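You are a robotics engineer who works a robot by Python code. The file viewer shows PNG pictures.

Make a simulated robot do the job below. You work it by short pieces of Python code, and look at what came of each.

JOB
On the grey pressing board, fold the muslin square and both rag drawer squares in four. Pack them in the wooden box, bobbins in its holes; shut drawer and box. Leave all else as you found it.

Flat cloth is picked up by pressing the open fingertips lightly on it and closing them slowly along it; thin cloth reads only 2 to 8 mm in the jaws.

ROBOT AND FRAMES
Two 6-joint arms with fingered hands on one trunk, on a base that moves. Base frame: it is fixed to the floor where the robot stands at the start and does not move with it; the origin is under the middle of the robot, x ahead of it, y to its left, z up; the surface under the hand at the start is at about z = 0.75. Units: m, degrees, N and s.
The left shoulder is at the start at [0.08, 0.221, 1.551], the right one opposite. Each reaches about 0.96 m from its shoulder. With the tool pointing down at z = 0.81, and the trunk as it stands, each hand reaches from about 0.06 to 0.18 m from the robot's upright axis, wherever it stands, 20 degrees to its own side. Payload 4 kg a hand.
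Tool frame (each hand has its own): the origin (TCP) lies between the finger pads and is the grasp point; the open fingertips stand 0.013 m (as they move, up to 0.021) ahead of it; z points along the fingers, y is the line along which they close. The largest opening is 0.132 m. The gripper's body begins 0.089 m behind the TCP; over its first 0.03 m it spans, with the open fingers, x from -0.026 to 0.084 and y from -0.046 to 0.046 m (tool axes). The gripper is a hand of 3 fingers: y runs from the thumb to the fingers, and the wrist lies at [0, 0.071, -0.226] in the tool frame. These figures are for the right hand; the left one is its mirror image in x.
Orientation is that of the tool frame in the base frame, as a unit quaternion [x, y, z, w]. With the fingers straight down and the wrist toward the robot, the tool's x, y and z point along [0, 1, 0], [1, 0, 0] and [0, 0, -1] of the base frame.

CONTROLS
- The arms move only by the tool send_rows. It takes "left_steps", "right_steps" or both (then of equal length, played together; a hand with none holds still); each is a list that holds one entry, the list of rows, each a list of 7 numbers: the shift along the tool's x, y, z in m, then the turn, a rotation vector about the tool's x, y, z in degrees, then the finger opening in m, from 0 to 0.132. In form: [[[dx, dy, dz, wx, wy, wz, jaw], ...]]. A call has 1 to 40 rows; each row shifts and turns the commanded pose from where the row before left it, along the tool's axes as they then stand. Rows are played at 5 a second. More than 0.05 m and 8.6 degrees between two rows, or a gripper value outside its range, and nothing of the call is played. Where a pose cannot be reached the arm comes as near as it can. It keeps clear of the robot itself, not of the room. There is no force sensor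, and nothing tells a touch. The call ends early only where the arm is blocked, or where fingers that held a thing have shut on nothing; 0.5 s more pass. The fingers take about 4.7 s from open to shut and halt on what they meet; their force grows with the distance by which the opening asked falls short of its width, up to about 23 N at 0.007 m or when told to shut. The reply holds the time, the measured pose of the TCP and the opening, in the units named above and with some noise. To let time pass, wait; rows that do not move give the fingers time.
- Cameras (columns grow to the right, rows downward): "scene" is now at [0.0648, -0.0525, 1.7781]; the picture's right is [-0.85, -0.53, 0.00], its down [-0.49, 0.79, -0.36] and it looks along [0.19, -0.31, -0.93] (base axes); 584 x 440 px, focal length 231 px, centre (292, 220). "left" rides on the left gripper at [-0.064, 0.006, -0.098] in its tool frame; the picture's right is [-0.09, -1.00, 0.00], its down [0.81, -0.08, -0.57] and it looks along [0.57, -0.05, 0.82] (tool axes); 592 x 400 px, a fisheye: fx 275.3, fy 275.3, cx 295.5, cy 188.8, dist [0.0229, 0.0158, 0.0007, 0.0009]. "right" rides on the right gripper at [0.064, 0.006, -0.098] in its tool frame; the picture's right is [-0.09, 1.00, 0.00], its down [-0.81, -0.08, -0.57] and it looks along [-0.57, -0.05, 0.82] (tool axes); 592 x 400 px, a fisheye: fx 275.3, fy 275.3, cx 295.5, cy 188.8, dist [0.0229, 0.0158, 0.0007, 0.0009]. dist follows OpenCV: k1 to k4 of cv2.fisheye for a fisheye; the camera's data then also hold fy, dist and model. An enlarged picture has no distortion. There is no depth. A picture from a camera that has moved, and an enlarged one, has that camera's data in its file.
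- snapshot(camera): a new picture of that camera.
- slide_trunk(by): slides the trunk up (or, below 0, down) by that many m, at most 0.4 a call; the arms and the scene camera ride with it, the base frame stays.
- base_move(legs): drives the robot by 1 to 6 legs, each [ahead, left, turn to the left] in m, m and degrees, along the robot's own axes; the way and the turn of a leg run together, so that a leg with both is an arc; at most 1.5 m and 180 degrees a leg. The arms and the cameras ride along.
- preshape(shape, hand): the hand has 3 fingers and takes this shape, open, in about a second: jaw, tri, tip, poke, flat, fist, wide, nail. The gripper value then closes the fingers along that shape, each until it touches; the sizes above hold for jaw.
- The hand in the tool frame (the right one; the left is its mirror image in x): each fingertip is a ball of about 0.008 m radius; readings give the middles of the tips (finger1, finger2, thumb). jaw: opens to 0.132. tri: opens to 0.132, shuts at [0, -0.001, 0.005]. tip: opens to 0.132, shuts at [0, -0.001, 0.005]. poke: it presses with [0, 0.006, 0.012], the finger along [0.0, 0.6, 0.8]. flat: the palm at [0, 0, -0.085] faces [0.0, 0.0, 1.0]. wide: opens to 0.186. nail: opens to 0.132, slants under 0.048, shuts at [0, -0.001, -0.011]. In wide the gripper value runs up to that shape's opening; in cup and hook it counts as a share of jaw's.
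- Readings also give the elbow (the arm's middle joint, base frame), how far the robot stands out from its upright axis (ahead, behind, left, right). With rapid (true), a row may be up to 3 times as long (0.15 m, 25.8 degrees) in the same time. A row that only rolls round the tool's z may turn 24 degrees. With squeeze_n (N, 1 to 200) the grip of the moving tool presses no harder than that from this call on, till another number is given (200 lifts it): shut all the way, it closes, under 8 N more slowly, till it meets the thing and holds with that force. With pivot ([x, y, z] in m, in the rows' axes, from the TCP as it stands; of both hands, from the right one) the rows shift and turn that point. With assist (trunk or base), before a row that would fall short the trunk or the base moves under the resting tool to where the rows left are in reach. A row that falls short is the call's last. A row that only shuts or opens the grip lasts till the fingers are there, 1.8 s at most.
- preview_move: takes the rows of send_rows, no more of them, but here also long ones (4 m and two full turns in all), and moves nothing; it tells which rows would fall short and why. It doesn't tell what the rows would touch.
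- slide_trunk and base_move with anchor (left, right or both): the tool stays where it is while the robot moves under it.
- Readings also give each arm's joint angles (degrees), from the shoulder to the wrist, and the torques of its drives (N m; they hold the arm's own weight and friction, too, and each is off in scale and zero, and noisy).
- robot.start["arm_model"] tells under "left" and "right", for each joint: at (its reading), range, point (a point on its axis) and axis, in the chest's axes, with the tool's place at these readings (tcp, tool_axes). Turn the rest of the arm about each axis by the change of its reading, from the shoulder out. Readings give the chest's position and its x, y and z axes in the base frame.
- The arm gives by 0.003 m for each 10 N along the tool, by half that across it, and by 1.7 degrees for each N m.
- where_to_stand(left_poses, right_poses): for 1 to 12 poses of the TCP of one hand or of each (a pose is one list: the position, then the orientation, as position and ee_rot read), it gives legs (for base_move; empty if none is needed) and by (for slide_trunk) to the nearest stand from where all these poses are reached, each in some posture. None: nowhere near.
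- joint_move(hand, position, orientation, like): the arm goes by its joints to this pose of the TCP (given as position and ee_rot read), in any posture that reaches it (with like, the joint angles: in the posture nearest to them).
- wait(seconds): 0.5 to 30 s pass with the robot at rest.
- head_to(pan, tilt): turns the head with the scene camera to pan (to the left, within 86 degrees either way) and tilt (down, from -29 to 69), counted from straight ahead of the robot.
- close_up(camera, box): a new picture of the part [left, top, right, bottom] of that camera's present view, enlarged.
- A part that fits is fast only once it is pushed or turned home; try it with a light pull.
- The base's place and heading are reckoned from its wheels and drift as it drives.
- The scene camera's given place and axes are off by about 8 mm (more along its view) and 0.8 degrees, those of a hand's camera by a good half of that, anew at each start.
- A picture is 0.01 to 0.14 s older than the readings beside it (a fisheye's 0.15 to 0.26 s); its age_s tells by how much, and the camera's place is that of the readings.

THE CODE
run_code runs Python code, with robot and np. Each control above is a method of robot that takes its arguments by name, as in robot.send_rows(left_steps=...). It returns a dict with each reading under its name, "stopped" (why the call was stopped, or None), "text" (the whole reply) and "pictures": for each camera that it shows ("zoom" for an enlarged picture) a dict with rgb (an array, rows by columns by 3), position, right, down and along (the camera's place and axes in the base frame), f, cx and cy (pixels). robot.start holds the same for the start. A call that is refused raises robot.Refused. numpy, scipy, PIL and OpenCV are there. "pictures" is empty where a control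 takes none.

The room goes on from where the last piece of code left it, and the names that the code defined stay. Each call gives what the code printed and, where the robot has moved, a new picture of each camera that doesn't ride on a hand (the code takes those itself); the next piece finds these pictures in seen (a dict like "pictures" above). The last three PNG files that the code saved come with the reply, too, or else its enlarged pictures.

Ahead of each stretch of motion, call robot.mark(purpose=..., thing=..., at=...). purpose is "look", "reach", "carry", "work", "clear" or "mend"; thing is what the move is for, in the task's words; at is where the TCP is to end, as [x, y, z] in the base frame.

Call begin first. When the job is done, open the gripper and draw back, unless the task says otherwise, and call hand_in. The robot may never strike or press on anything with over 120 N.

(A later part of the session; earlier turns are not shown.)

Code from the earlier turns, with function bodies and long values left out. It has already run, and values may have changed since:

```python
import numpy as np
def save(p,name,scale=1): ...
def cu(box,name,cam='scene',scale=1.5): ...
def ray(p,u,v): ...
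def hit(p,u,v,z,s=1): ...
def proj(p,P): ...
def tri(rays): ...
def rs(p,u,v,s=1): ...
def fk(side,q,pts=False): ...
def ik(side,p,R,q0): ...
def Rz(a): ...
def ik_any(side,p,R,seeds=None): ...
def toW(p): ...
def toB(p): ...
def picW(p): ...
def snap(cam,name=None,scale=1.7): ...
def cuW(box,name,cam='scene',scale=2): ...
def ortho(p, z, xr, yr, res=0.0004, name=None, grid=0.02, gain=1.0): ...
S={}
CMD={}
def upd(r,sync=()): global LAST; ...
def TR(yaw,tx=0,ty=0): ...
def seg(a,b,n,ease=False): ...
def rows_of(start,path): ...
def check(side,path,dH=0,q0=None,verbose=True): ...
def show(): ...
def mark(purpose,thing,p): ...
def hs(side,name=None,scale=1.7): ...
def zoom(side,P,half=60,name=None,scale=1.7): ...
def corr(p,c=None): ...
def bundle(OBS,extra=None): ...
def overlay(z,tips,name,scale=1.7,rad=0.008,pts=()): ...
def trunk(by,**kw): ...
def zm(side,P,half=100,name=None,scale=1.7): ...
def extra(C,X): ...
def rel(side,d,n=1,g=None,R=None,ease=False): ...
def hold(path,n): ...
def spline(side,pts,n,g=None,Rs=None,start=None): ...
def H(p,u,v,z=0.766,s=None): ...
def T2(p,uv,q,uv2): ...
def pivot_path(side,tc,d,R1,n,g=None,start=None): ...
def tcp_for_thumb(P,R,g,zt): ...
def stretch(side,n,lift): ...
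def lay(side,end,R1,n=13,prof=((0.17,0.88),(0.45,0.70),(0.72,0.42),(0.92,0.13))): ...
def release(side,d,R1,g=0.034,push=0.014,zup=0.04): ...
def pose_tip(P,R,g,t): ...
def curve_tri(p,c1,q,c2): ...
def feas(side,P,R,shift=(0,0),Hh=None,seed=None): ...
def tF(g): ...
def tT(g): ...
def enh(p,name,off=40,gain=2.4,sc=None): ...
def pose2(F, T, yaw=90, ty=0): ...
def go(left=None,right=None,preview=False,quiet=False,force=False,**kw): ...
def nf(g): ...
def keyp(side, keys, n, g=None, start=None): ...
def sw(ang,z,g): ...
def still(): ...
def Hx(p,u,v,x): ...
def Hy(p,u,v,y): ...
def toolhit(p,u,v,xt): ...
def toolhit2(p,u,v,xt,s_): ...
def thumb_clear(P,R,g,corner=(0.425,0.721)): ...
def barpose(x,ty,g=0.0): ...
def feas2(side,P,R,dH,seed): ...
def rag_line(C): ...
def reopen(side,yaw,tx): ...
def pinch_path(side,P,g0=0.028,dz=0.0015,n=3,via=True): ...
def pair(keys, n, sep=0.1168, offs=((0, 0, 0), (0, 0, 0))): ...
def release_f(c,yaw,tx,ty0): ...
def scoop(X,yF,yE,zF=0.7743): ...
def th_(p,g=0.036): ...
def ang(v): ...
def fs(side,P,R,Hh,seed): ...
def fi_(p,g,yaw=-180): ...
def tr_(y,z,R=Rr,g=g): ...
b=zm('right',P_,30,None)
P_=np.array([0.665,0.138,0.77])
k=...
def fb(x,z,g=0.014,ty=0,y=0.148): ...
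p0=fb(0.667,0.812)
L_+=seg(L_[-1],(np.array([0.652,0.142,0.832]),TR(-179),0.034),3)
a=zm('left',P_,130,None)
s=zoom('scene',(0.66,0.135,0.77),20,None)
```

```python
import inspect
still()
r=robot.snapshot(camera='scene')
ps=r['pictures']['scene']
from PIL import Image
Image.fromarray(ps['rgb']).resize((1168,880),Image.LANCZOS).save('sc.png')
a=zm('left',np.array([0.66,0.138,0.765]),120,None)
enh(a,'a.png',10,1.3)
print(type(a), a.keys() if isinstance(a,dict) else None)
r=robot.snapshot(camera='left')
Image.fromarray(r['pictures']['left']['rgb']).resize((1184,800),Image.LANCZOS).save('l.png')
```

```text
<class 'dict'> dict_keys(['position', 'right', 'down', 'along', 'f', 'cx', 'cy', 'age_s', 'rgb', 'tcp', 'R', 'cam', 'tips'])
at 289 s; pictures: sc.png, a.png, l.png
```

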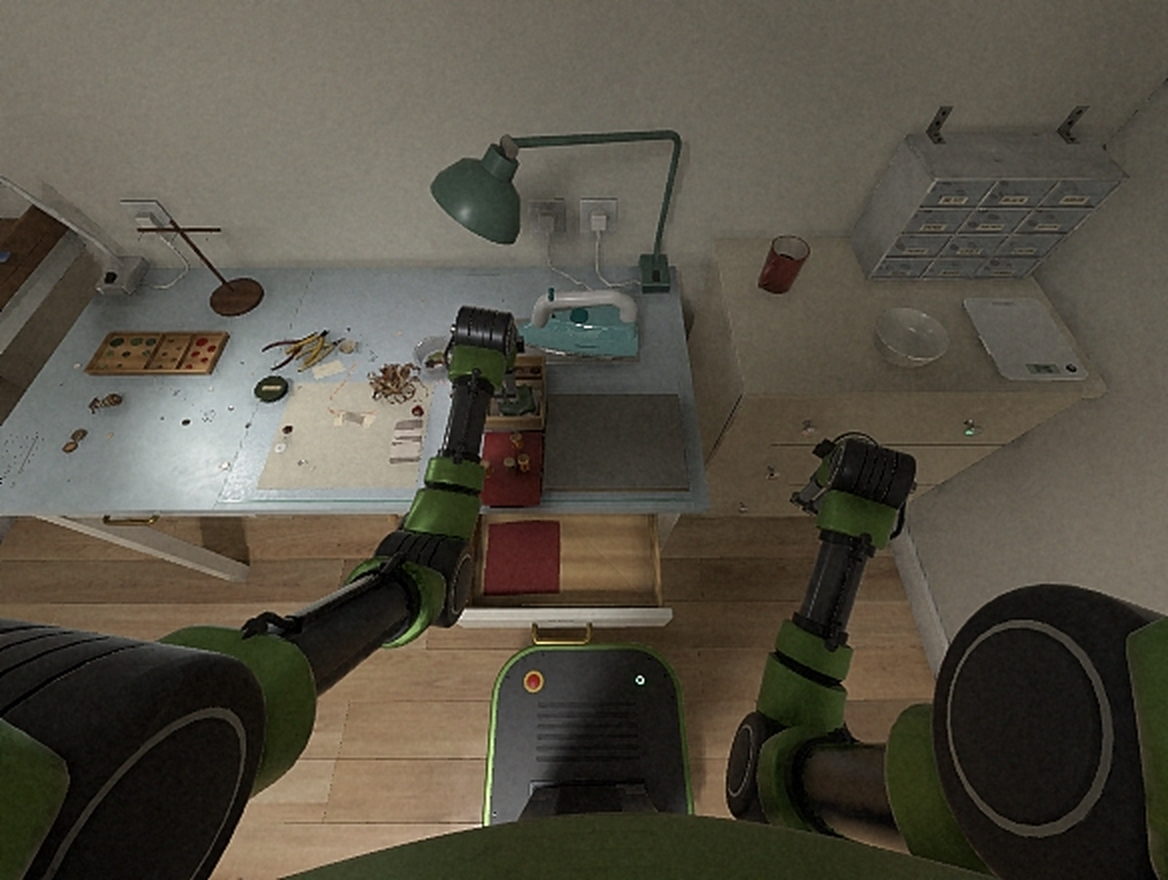

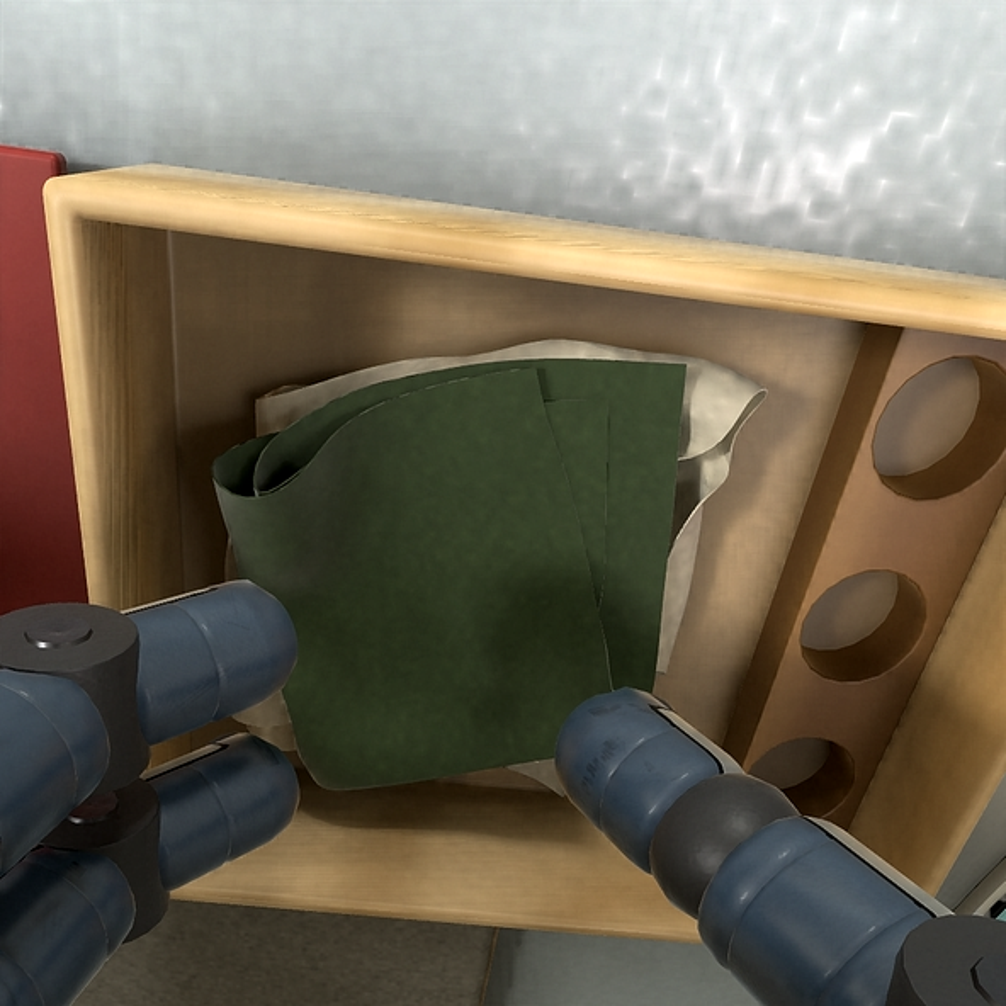

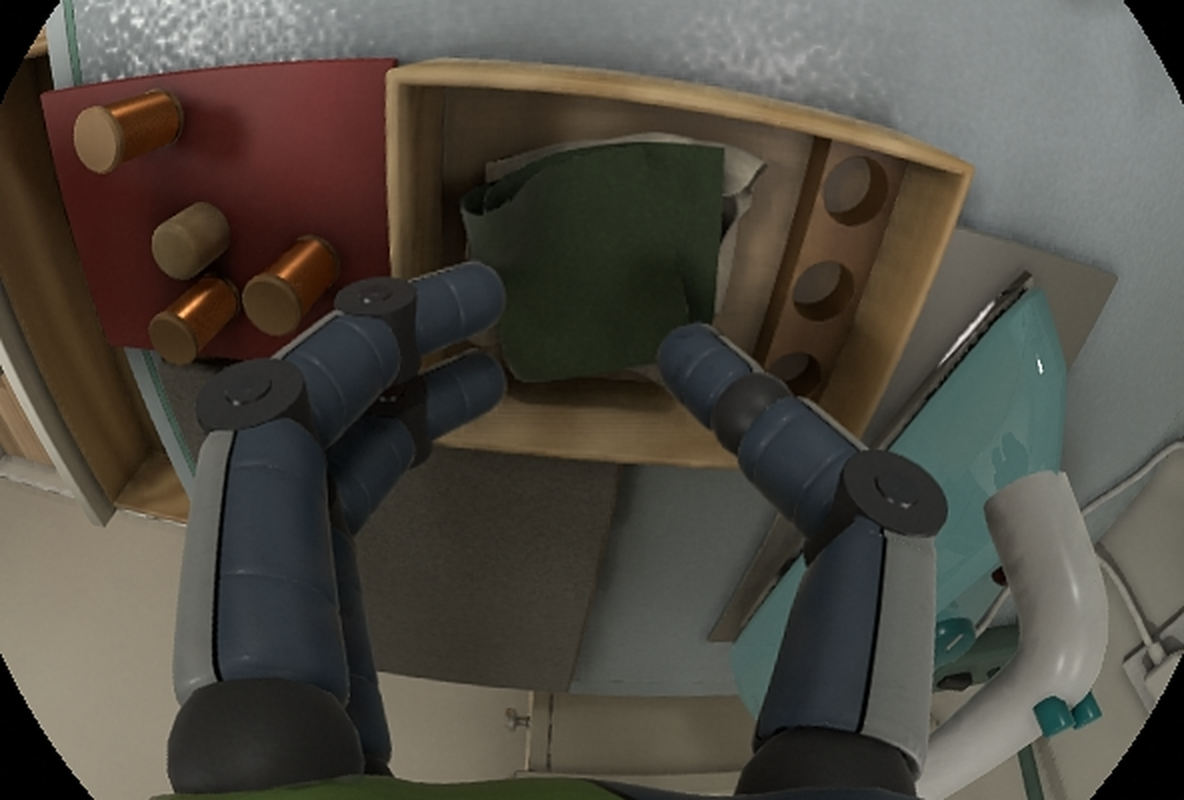

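```python
print(a['rgb'].shape)
for nm,(u,v),z in [('top',(538,367),0.766),('l2',(607,400),0.765),('l3',(686,365),0.763),('foldL',(213,465),0.775),('foldL2',(235,497),0.78),('spineNear',(320,785),0.768),('spinefar',(560,765),0.766),('mus',(765,390),0.760),('h1',(945,427),0.769),('h2',(863,625),0.769)]:
    print(nm,H(a,u,v,z).round(4), H(a,u,v,z,1.7).round(4) if nm=='top' else '')
```

```text
(592, 592, 3)
top [0.6654 0.1768 0.766 ] [0.6654 0.1768 0.766 ]
l2 [0.678  0.1728 0.765 ] 
l3 [0.6904 0.1793 0.763 ] 
foldL [0.6135 0.1579 0.775 ] 
foldL2 [0.618  0.1547 0.78  ] 
spineNear [0.6326 0.0894 0.768 ] 
spinefar [0.6834 0.0988 0.766 ] 
mus [0.7058 0.1763 0.76  ] 
h1 [0.7344 0.1756 0.769 ] 
h2 [0.7343 0.1389 0.769 ]
at 289 s; pictures: none, as the robot has not moved
```

```python
mark('work','green rag square',[0.674,0.150,0.782])
path=keyp('left',[([0.655,0.150,0.806],-179,0,0)],4,g=0.034)
go(left=path)
still()
b=zm('left',np.array([0.645,0.15,0.768]),120,None)
enh(b,'b.png',10,1.4)
print(S['left']['tips'])
```

```text
code104:6: RuntimeWarning: invalid value encountered in divide
  d=np.linalg.norm(np.diff(P,axis=0),axis=1)+0.001*np.abs(np.diff(A,axis=0)).max(1); d=np.r_[0,np.cumsum(d)]; d/=d[-1]
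Traceback (most recent call last):
  File "code181", line 2, in <module>
    path=keyp('left',[([0.655,0.150,0.806],-179,0,0)],4,g=0.034)
  File "code104", line 7, in keyp
    cs=CubicSpline(d,P,bc_type='natural'); pa=PchipInterpolator(d,A); g1=c[2] if g is None else g
ValueError: `x` must contain at least 2 elements.
at 289 s; pictures: none, as the robot has not moved
```

```python
path=keyp('left',[(None,-179,0,0),([0.655,0.150,0.806],-179,0,0)],4,g=0.034)
print([np.round(p[0],4) for p in path])
go(left=path)
still()
b=zm('left',np.array([0.645,0.15,0.768]),120,None)
enh(b,'b.png',10,1.4)
print(S['left']['tips'])
```

```text
[array([0.6528, 0.144 , 0.8255]), array([0.6535, 0.146 , 0.819 ]), array([0.6542, 0.148 , 0.8125]), array([0.655, 0.15 , 0.806])]
t 290.2
left p [0.655  0.1494 0.8056] d(mm) [ 0.  -0.6 -0.4] rot [-0.4 -0.1 -0.1] g 0.035 tips [[-0.0112, 0.025, 0.0055], [0.0123, 0.0256, 0.0045], [0.0005, -0.0269, 0.0039]]
right p [ 0.4193 -0.3805  0.8503] d(mm) [-0.7 -0.5  0.3] rot [-0.  -0.1 -0.2] g 0.0274 tips [[0.0123, 0.0222, 0.0052], [-0.0121, 0.0215, 0.0046], [0.0, -0.0222, 0.0044]]
[[-0.0112  0.025   0.0055]
 [ 0.0123  0.0256  0.0045]
 [ 0.0005 -0.0269  0.0039]]
at 290 s; pictures: scene, b.png
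```

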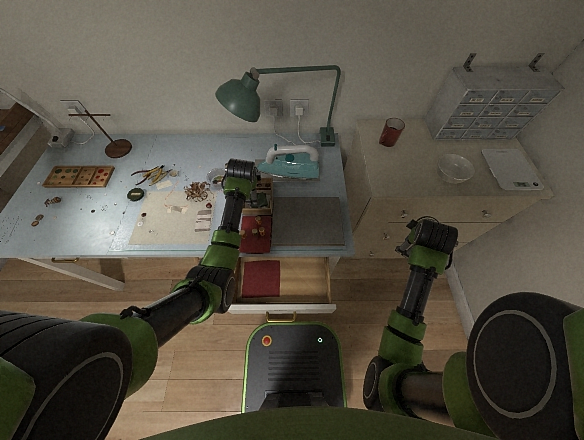

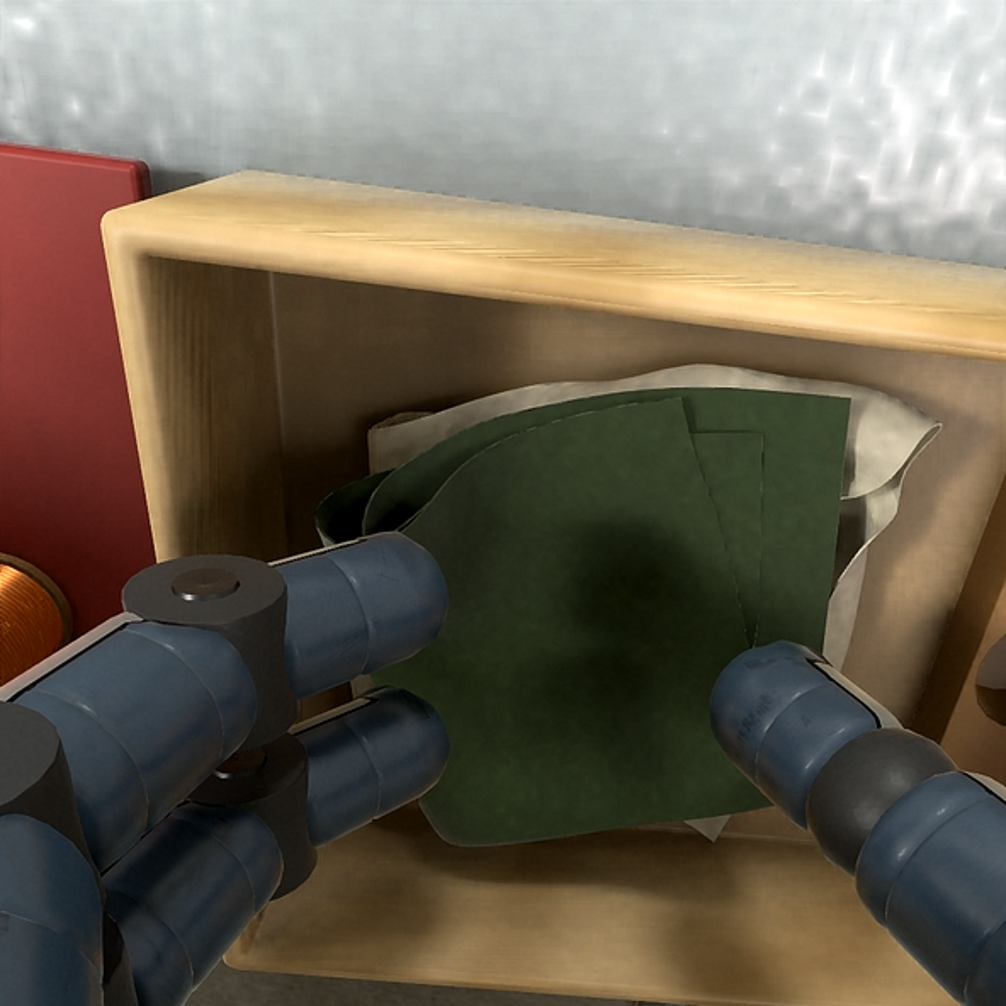

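```python
for nm,ua,ub in [('top',(538,367),(683,396)),('l2',(607,400),(763,433)),('l3',(686,365),(850,398)),('mus',(768,391),(943,426)),('loopouter',(213,468),(315,515)),('loopinner',(254,485),(362,525)),('spineNear',(335,790),(455,846)),('musN',(256,400),(369,432))]:
    print(nm,T2(a,ua,b,ub))
```

```text
top (array([0.6697, 0.1708, 0.7347]), 0.6)
l2 (array([0.6834, 0.1679, 0.7414]), 0.9)
l3 (array([0.6951, 0.1768, 0.7476]), 0.7)
mus (array([0.7105, 0.1747, 0.7503]), 0.7)
loopouter (array([0.6094, 0.1503, 0.7539]), 0.4)
loopinner (array([0.6149, 0.144 , 0.7423]), 0.2)
spineNear (array([0.6349, 0.0784, 0.7545]), 0.1)
musN (array([0.614 , 0.1575, 0.7309]), 0.6)
at 290 s; pictures: none, as the robot has not moved
```

```python
path=keyp('left',[(None,-179,0,0),([0.656,0.151,0.7845],-179,0,-2)],4,g=0.034)
go(left=path)
still()
c=zm('left',np.array([0.645,0.15,0.768]),130,None)
enh(c,'c.png',10,1.4)
```

```text
t 291.3
left p [0.6562 0.1496 0.7845] d(mm) [ 0.2 -1.4 -0. ] rot [-0.2  0.1 -0.1] g 0.035 tips [[-0.0112, 0.025, 0.0055], [0.0123, 0.0256, 0.0045], [0.0005, -0.0269, 0.0039]]
right p [ 0.4193 -0.3805  0.8504] d(mm) [-0.7 -0.5  0.4] rot [-0.  -0.1 -0.2] g 0.0274 tips [[0.0123, 0.0222, 0.0052], [-0.0121, 0.0215, 0.0046], [0.0, -0.0222, 0.0044]]
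at 291 s; pictures: scene, c.png
```

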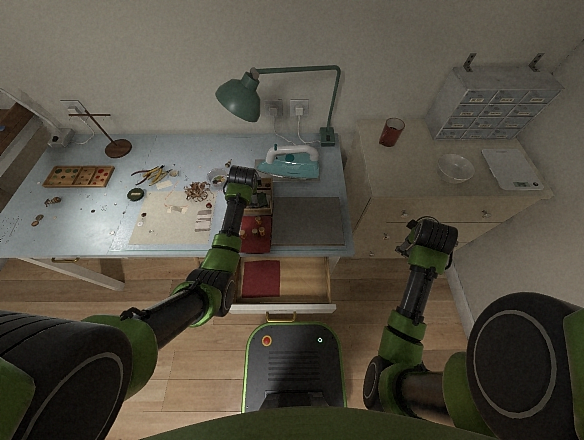

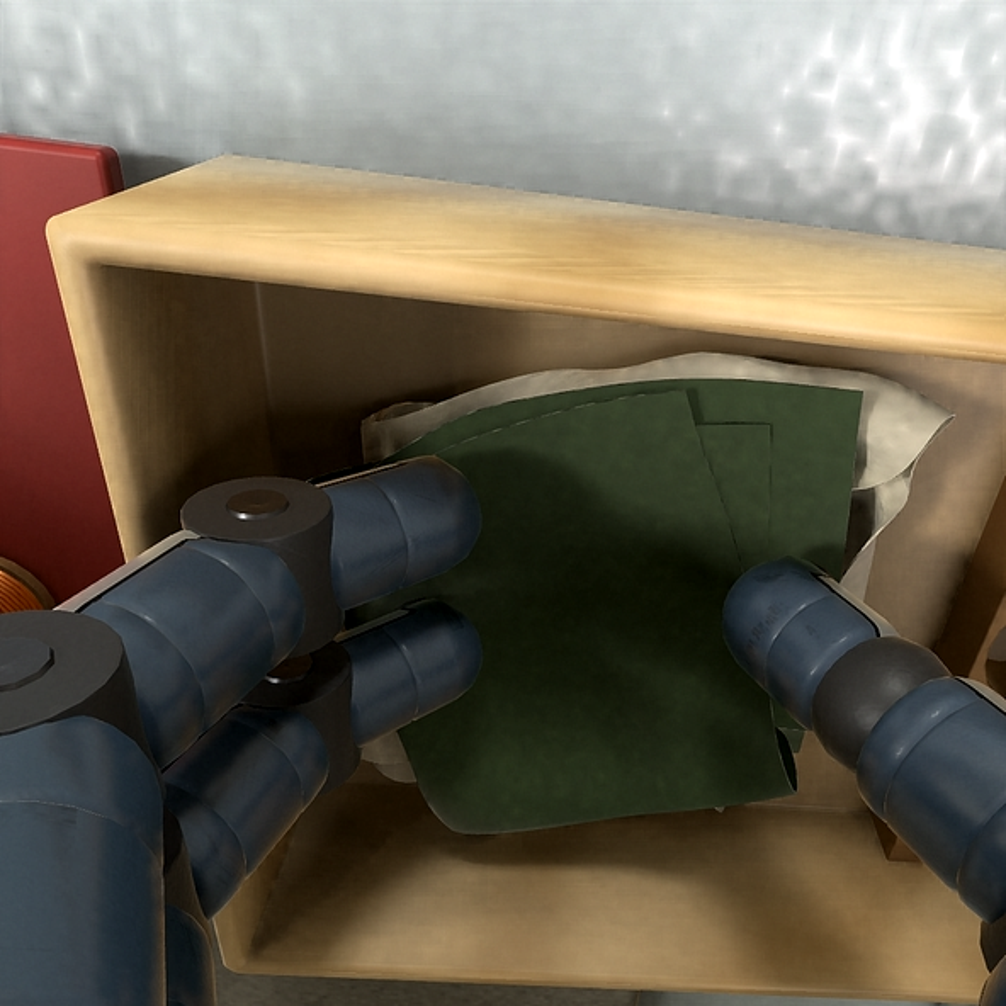

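```python
for nm,ua,uc in [('top',(538,367),(686,390)),('l2',(607,400),(772,424)),('l3',(686,365),(863,392)),('mus',(768,391),(955,416)),('spineNear',(335,790),(462,833)),('musN',(256,400),(361,421)),('rimcorner',(45,186),(47,225))]:
    print(nm,T2(a,ua,c,uc))
print(a['position'],c['position'])
```

```text
top (array([0.6658, 0.1763, 0.7633]), 0.1)
l2 (array([0.6786, 0.1727, 0.7639]), 0.4)
l3 (array([0.6887, 0.1804, 0.7694]), 0.1)
mus (array([0.7043, 0.1772, 0.7657]), 0.1)
spineNear (array([0.6357, 0.0886, 0.7682]), 0.1)
musN (array([0.6173, 0.1626, 0.7511]), 0.6)
rimcorner (array([0.5959, 0.1951, 0.7865]), 0.6)
[0.6444 0.2056 0.93  ] [0.6461 0.2141 0.8828]
at 291 s; pictures: none, as the robot has not moved
```

```python
path=keyp('left',[(None,-179,0,-2),([0.660,0.1515,0.7815],-179,0,-3),([0.671,0.152,0.780],-179,0,-4)],6,g=0.034)
go(left=path)
still()
d=zm('left',np.array([0.655,0.15,0.768]),130,None)
enh(d,'d.png',10,1.4)
```

```text
t 292.9
left p [0.6715 0.1505 0.7799] d(mm) [ 0.5 -1.5 -0.1] rot [-0.3 -0.1 -0.1] g 0.035 tips [[-0.0112, 0.025, 0.0055], [0.0123, 0.0256, 0.0045], [0.0005, -0.0269, 0.0039]]
right p [ 0.4194 -0.3805  0.8503] d(mm) [-0.6 -0.5  0.3] rot [-0.  -0.1 -0.2] g 0.0274 tips [[0.0123, 0.0222, 0.0052], [-0.0121, 0.0215, 0.0046], [0.0, -0.0222, 0.0044]]
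at 293 s; pictures: scene, d.png
```

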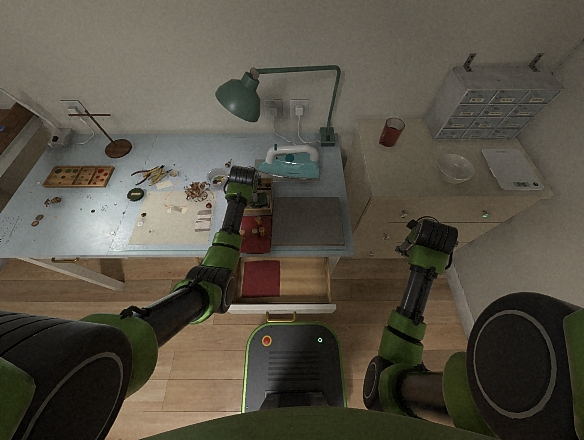

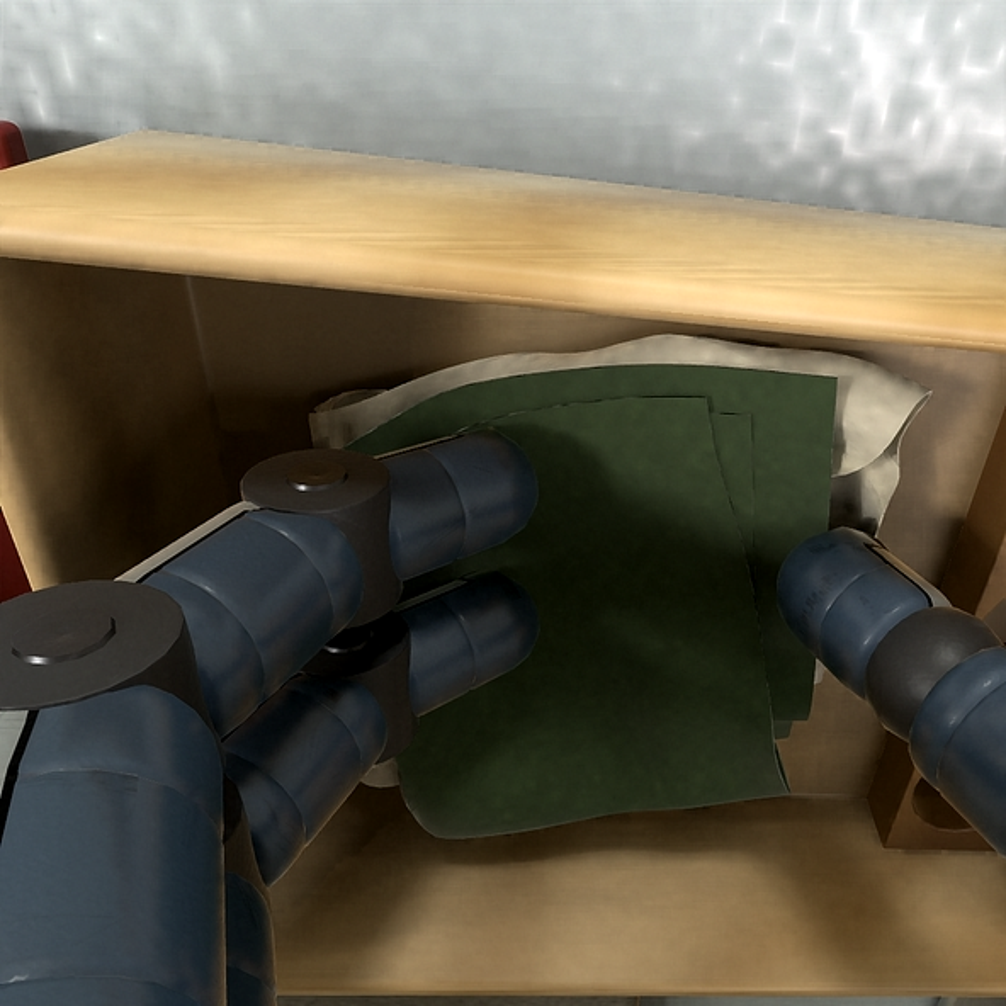

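```python
for nm,(u,v),z in [('top',(706,397),0.765),('l2',(751,413),0.764),('l3',(837,377),0.765),('mus',(932,392),0.764),('spfar',(788,793),0.767)]:
    print(nm,H(d,u,v,z).round(4))
```

```text
top [0.6768 0.174  0.765 ]
l2 [0.6837 0.1718 0.764 ]
l3 [0.6945 0.1783 0.765 ]
mus [0.7089 0.177  0.764 ]
spfar [0.7025 0.0978 0.767 ]
at 293 s; pictures: none, as the robot has not moved
```

```python
import dis
def ypr(R):
    # invert TR numerically
    from scipy.optimize import least_squares
    best=None
    for y0 in (-170,-90,0,90,170):
        r=least_squares(lambda v:(TR(*v)-R).ravel(),[y0,0,0])
        if best is None or r.cost<best.cost-1e-12: best=r
    return best.x.round(1)
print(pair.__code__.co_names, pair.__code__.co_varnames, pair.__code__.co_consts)
o=pair([([0.37,0.124,0.66],0,180,1.5),([0.36,0.1,0.75],0,175,1.5),([0.41,0.0,0.83],5,171,12)],3)
print(type(o),len(o))
for side in o:
    for p in side: print(p[0].round(4),ypr(p[1]),p[2])
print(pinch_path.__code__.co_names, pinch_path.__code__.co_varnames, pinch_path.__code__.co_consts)
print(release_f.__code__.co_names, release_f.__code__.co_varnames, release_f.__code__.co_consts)
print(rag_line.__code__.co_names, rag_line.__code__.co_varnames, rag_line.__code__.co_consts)
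```

```text
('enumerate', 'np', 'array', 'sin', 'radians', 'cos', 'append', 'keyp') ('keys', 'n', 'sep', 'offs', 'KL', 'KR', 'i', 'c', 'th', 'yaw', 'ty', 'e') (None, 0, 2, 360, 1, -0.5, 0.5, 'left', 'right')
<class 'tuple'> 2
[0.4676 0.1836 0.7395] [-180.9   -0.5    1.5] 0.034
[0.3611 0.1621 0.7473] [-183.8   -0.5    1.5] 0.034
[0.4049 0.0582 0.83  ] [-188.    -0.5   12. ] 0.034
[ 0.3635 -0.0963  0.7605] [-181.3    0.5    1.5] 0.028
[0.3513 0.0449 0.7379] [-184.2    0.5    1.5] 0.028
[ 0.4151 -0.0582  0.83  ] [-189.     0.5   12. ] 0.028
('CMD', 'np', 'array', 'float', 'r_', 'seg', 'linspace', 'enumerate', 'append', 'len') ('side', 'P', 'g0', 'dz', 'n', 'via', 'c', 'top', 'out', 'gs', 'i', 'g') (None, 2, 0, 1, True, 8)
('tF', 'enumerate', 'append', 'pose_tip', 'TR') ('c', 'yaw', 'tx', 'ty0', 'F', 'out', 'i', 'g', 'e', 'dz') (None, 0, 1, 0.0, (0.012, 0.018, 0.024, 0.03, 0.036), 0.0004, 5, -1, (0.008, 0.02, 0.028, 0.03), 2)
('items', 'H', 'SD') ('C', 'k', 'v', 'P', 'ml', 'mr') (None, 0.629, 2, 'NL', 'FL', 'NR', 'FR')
at 293 s; pictures: none, as the robot has not moved
```

```python
L0=keyp('left',[(None,-179,0,-4),([0.677,0.152,0.780],-179,0,-4)],2,g=0.034)
L1=keyp('left',[(None,-179,0,-4),([0.676,0.150,0.81],-178,0,-3),([0.63,0.152,0.86],-176,0,0),([0.50,0.168,0.865],-175,0,0),([0.385,0.18,0.83],-175,-0.5,1.5),([0.353,0.183,0.77],-176,-0.5,1.5),([0.355,0.183,0.70],-176.5,-0.5,1.5),([0.366,0.183,0.668],-177,-0.5,1.5)],26,g=0.028,start=L0[-1])
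R1=keyp('right',[(None,142,0,-5),([0.40,-0.25,0.85],155,0,-3),([0.37,-0.08,0.83],172,0,0),([0.355,0.04,0.78],180,0.5,1.5),([0.356,0.064,0.715],181,0.5,1.5),([0.369,0.066,0.668],181.5,0.5,1.5)],26,g=0.028)
R0=[list(CMD['right'])]*2
_=check('left',L0+L1+[[np.array([0.368,0.183,0.640]),TR(-177,-0.5,1.5),0.028]])
_=check('right',R1+[[np.array([0.371,0.066,0.640]),TR(181.5,0.5,1.5),0.028]])
for l,r in zip(L1,R1): print(l[0].round(3),r[0].round(3))
```

```text
Traceback (most recent call last):
  File "code189", line 5, in <module>
    _=check('left',L0+L1+[[np.array([0.368,0.183,0.640]),TR(-177,-0.5,1.5),0.028]])
                                                         ~~^^^^^^^^^^^^^^^
  File "code14", line 7, in TR
    return Rot.from_euler('y',ty,degrees=True).as_matrix()@Rot.from_euler('x',tx,degrees=True).as_matrix()@Rz(yaw)@R0
           ~~~~~~~~~~~~~~~~~~~~~~~~~~~~~~~~~~~~~~~~~~~~~~~~~~~~~~~~~~~~~~~~~~~~~~~~~~~~~~~~~~~~~~~~~~~~~~~~~~~~~~~^~~
ValueError: setting an array element with a sequence. The requested array has an inhomogeneous shape after 2 dimensions. The detected shape was (2, 3) + inhomogeneous part.
at 293 s; pictures: none, as the robot has not moved
```

```python
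R0=np.array([[0,1,0],[1,0,0],[0,0,-1.]]).T
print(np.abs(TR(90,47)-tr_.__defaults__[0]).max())
import types
used={}
def names(co):
    s=set(co.co_names)
    for k in co.co_consts:
        if isinstance(k,types.CodeType): s|=names(k)
    return s
G_=dict(globals())
for n_,f_ in G_.items():
    if isinstance(f_,types.FunctionType) and f_.__globals__ is globals():
        for x_ in names(f_.__code__):
            if x_ in G_ and not isinstance(G_[x_],(types.FunctionType,types.ModuleType,type)):
                used.setdefault(x_,[]).append(n_)
for k_,v_ in used.items(): print(k_,v_)
```

```text
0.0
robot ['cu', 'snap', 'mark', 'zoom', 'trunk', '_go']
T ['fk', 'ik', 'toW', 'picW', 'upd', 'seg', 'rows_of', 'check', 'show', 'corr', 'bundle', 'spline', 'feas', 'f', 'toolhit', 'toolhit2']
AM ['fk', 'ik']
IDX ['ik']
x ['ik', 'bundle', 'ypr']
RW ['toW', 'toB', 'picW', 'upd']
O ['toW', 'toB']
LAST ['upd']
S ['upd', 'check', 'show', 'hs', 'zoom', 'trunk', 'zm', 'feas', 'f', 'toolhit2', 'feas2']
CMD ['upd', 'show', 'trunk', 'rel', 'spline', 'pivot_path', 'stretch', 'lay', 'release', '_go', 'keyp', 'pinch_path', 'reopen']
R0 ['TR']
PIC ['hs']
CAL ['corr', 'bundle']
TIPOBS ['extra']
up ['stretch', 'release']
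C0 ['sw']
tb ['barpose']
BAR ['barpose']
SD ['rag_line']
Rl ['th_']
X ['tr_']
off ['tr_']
at 293 s; pictures: none, as the robot has not moved
```

```python
pL0,pL1,pR1=L0,L1,R1
pR0=[list(CMD['right'])]*2
_=check('left',pL0+pL1+[[np.array([0.368,0.183,0.640]),TR(-177,-0.5,1.5),0.028]])
_=check('right',pR1+[[np.array([0.371,0.066,0.640]),TR(181.5,0.5,1.5),0.028]])
for l_,r_ in zip(pL1,pR1): print(l_[0].round(3),r_[0].round(3))
```

```text
left ik err 0.0000 min [ -11.  -27.    0.   73.  -12.  -77. -169.] max [  -8.   21.    0.  129.   -8.  -39. -161.] end [  -9.  -21.    0.   97.  -12.  -39. -161.]
right ik err 0.0000 min [ -54.  -21.    0.   78.  -35.  -80. -163.] max [  20.   -0.    0.  131.  -10.  -56. -115.] end [ -52.   -0.    0.   78.  -35.  -56. -115.]
[0.677 0.151 0.8  ] [ 0.417 -0.359  0.85 ]
[0.673 0.15  0.819] [ 0.414 -0.338  0.851]
[0.663 0.15  0.835] [ 0.411 -0.318  0.851]
[0.648 0.151 0.849] [ 0.408 -0.297  0.851]
[0.63  0.152 0.86 ] [ 0.404 -0.277  0.851]
[0.611 0.154 0.867] [ 0.401 -0.257  0.85 ]
[0.592 0.156 0.871] [ 0.398 -0.237  0.849]
[0.572 0.159 0.872] [ 0.394 -0.217  0.848]
[0.552 0.161 0.871] [ 0.39  -0.197  0.846]
[0.531 0.164 0.869] [ 0.387 -0.177  0.844]
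[0.51  0.167 0.866] [ 0.383 -0.157  0.841]
[0.489 0.169 0.864] [ 0.379 -0.137  0.839]
[0.468 0.172 0.861] [ 0.376 -0.116  0.836]
[0.447 0.174 0.857] [ 0.372 -0.095  0.832]
[0.427 0.176 0.853] [ 0.369 -0.073  0.829]
[0.408 0.178 0.846] [ 0.366 -0.051  0.825]
[0.392 0.179 0.836] [ 0.363 -0.029  0.82 ]
[0.378 0.181 0.823] [ 0.361 -0.007  0.813]
[0.367 0.182 0.806] [0.358 0.012 0.804]
[0.358 0.183 0.787] [0.356 0.029 0.792]
[0.352 0.183 0.767] [0.355 0.043 0.776]
[0.35  0.183 0.747] [0.354 0.053 0.756]
[0.35  0.183 0.726] [0.354 0.06  0.734]
[0.353 0.183 0.706] [0.357 0.064 0.711]
[0.359 0.183 0.687] [0.362 0.066 0.69 ]
[0.366 0.183 0.668] [0.369 0.066 0.668]
at 293 s; pictures: none, as the robot has not moved
```

```python
go(left=pL0,quiet=True)
mark('reach','red rag square',[0.368,0.183,0.641])
go(left=pL1,right=pR1)
still()
pl=zm('left',np.array([0.368,0.16,0.629]),170,None); enh(pl,'pl.png',10,1.6)
pr=zm('right',np.array([0.371,0.09,0.629]),170,None); enh(pr,'pr.png',10,1.6)
pb=zoom('scene',np.array([0.66,0.138,0.77]),28,'pb.png')
```

```text
t 300.3
left p [0.3667 0.1816 0.6665] d(mm) [ 0.7 -1.4 -1.5] rot [0.  0.1 0. ] g 0.0302 tips [[-0.0119, 0.0219, 0.0049], [0.0125, 0.0224, 0.005], [0.0001, -0.0241, 0.004]]
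right p [0.3689 0.0649 0.6676] d(mm) [-0.1 -1.1 -0.4] rot [-0.2  0.1  0. ] g 0.0274 tips [[0.0123, 0.0222, 0.0052], [-0.0121, 0.0215, 0.0046], [0.0, -0.0222, 0.0044]]
at 300 s; pictures: scene, pl.png, pr.png, pb.png
```

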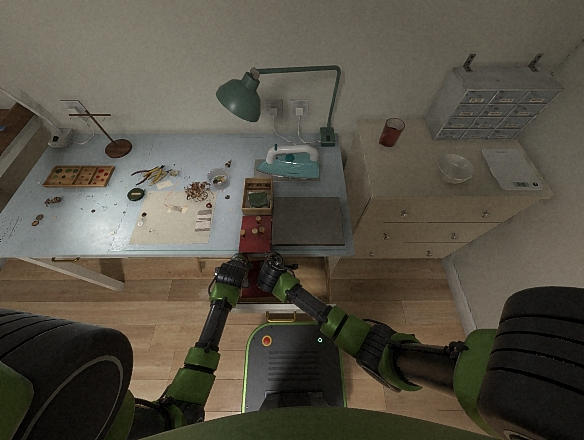

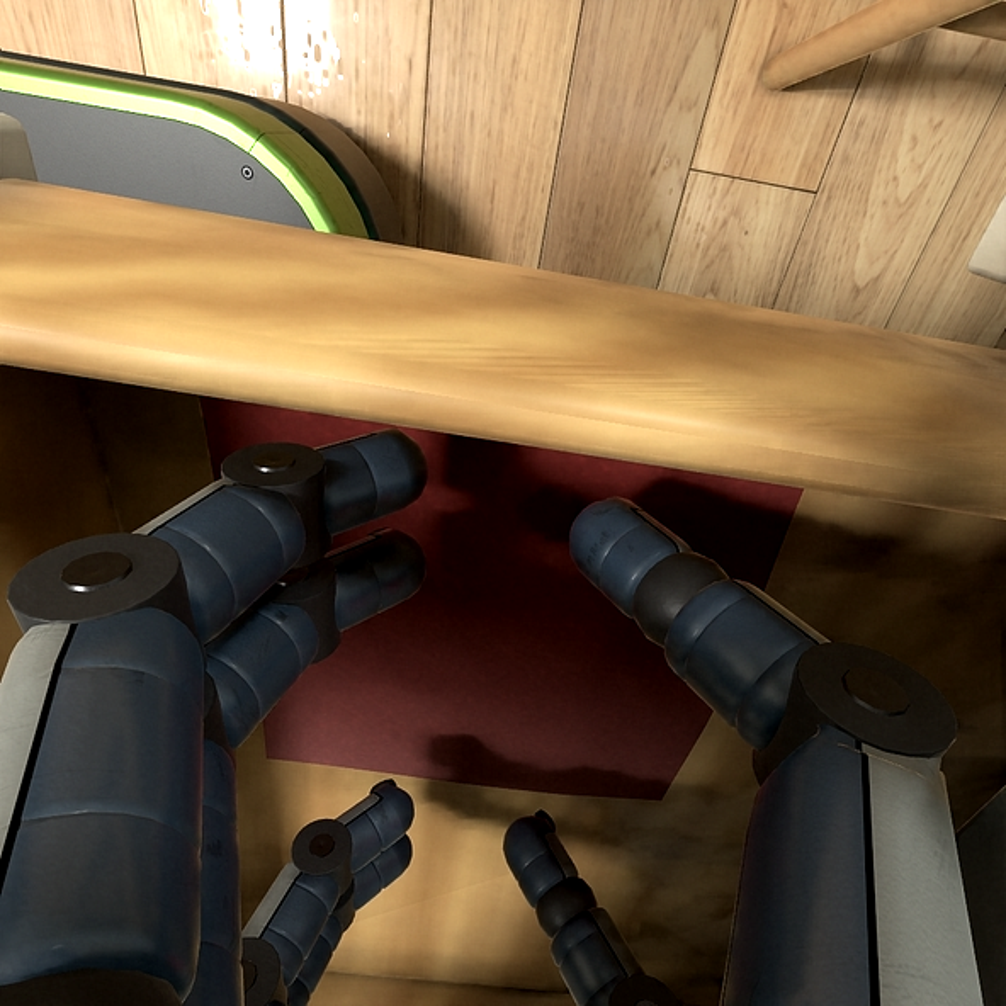

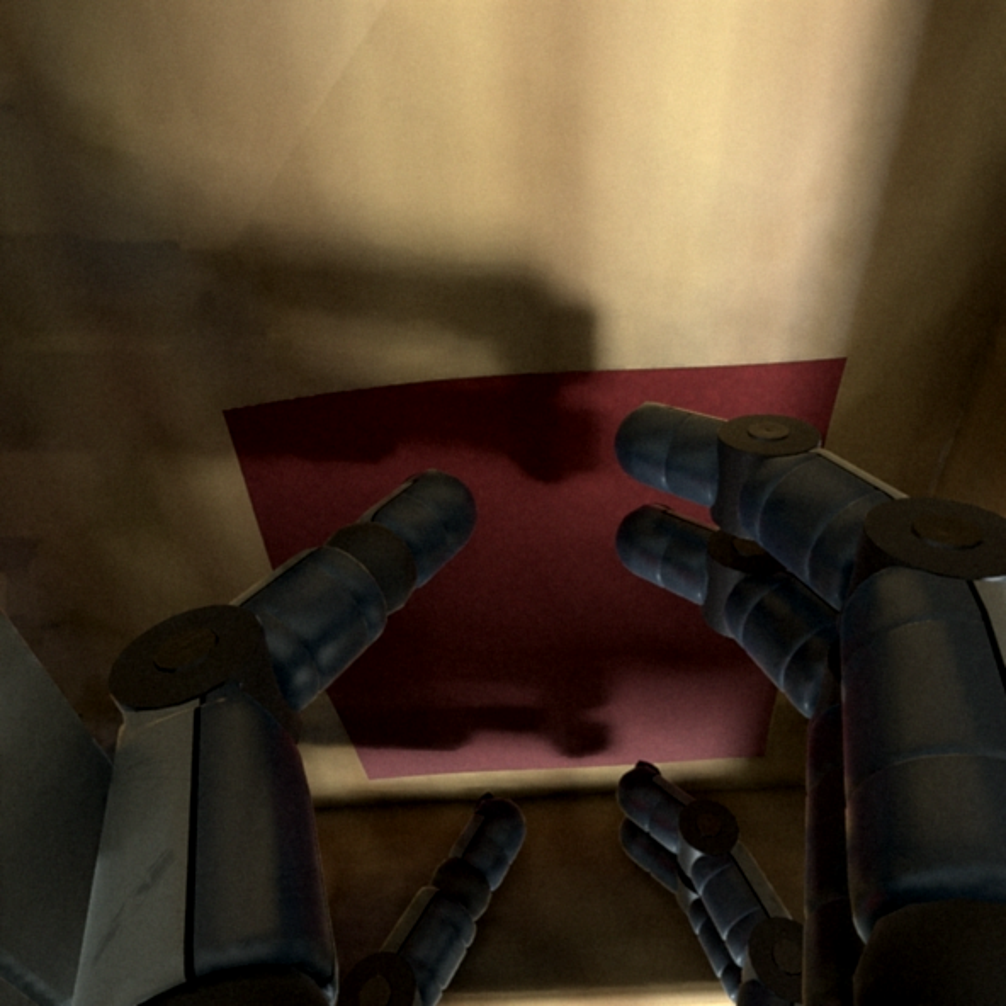

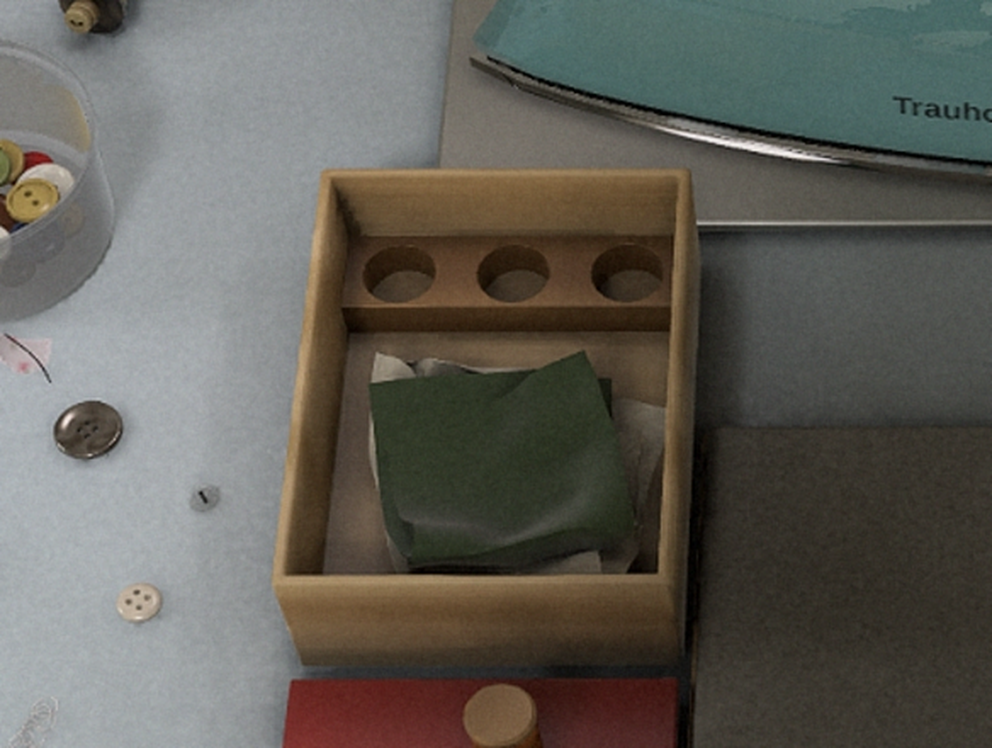

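```python
print('right cam')
cr={k_:H(pr,u,v,0.629) for k_,(u,v) in dict(FR=(222,411),NR=(847,358),NL=(765,756),FL=(369,778)).items()}
for k_,v_ in cr.items(): print(k_,v_.round(4))
print('left cam')
for k_,(u,v) in dict(NR=(268,758),FR=(663,799),Fedge=(802,490),Nedge=(203,400)).items(): print(k_,H(pl,u,v,0.629).round(4))
print('tri NR',T2(pr,(847,358),pl,(268,758)),'FR',T2(pr,(222,411),pl,(663,799)))
print(rag_line(cr) if False else '')
```

```text
right cam
FR [0.4449 0.0524 0.629 ]
NR [0.2968 0.051  0.629 ]
NL [0.2925 0.2003 0.629 ]
FL [0.441  0.1999 0.629 ]
left cam
NR [0.2977 0.0489 0.629 ]
FR [0.4461 0.051  0.629 ]
Fedge [0.4417 0.1855 0.629 ]
Nedge [0.2941 0.1861 0.629 ]
tri NR (array([0.2978, 0.0505, 0.6302]), 0.4) FR (array([0.4451, 0.0522, 0.6297]), 0.5)
at 300 s; pictures: none, as the robot has not moved
```

```python
ppL=pinch_path('left',[0.3672,0.1845,0.6422])
ppR=pinch_path('right',[0.3708,0.0677,0.6422])
for l_,r_ in zip(ppL,ppR): print(l_[0].round(4),round(l_[2],4),r_[0].round(4),round(r_[2],4))
print(ypr(ppL[-1][1]),ypr(ppR[-1][1]))
```

```text
[0.3666 0.1838 0.668 ] 0.028 [0.3699 0.0668 0.668 ] 0.028
[0.3672 0.1845 0.668 ] 0.028 [0.3708 0.0677 0.668 ] 0.028
[0.3672 0.1845 0.6605] 0.028 [0.3708 0.0677 0.6605] 0.028
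[0.3672 0.1845 0.6497] 0.028 [0.3708 0.0677 0.6497] 0.028
[0.3672 0.1845 0.6422] 0.028 [0.3708 0.0677 0.6422] 0.028
[0.3672 0.1845 0.642 ] 0.024 [0.3708 0.0677 0.642 ] 0.024
[0.3672 0.1845 0.6418] 0.02 [0.3708 0.0677 0.6418] 0.02
[0.3672 0.1845 0.6416] 0.016 [0.3708 0.0677 0.6416] 0.016
[0.3672 0.1845 0.6413] 0.012 [0.3708 0.0677 0.6413] 0.012
[0.3672 0.1845 0.6411] 0.008 [0.3708 0.0677 0.6411] 0.008
[0.3672 0.1845 0.6409] 0.004 [0.3708 0.0677 0.6409] 0.004
[0.3672 0.1845 0.6407] 0.0 [0.3708 0.0677 0.6407] 0.0
[-177.    -0.5    1.5] [-178.5    0.5    1.5]
at 300 s; pictures: none, as the robot has not moved
```

```python
ppL=pinch_path('left',[0.3672,0.1845,0.6429])[2:]
ppR=pinch_path('right',[0.3708,0.0677,0.6422])[2:]
go(left=ppL,right=ppR)
go(left=[list(CMD['left'])],right=[list(CMD['right'])])
```

```text
t 304.7
left p [0.3677 0.1826 0.6423] d(mm) [ 0.5 -1.9  0.9] rot [ 0.  -0.1  0. ] g 0.0031 tips [[-0.012, 0.0038, 0.0035], [0.012, 0.0044, 0.0017], [-0.0002, -0.0021, 0.0]]
right p [0.3707 0.0667 0.6416] d(mm) [-0.1 -1.   0.9] rot [-0.1 -0.2  0. ] g 0.0034 tips [[0.0122, 0.0029, 0.0022], [-0.012, 0.0046, 0.0023], [0.0007, -0.0008, -0.001]]
t 305.0
left p [0.3677 0.1826 0.6423] d(mm) [ 0.5 -1.9  0.9] rot [ 0.  -0.1  0. ] g 0.0031 tips [[-0.012, 0.0038, 0.0035], [0.012, 0.0044, 0.0017], [-0.0002, -0.0021, 0.0]]
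right p [0.3707 0.0667 0.6416] d(mm) [-0.1 -1.   0.9] rot [-0.1 -0.2  0. ] g 0.0034 tips [[0.0122, 0.0029, 0.0022], [-0.012, 0.0046, 0.0023], [0.0007, -0.0008, -0.001]]
at 305 s; pictures: scene
```

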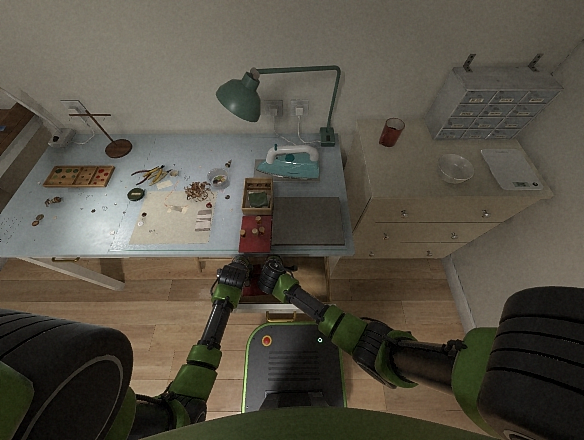

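```python
still()
pl=zm('left',np.array([0.368,0.17,0.632]),130,None); enh(pl,'pl.png',10,1.8)
pr=zm('right',np.array([0.371,0.08,0.632]),130,None); enh(pr,'pr.png',10,1.8)
```

```text
at 305 s; pictures: pl.png, pr.png
```

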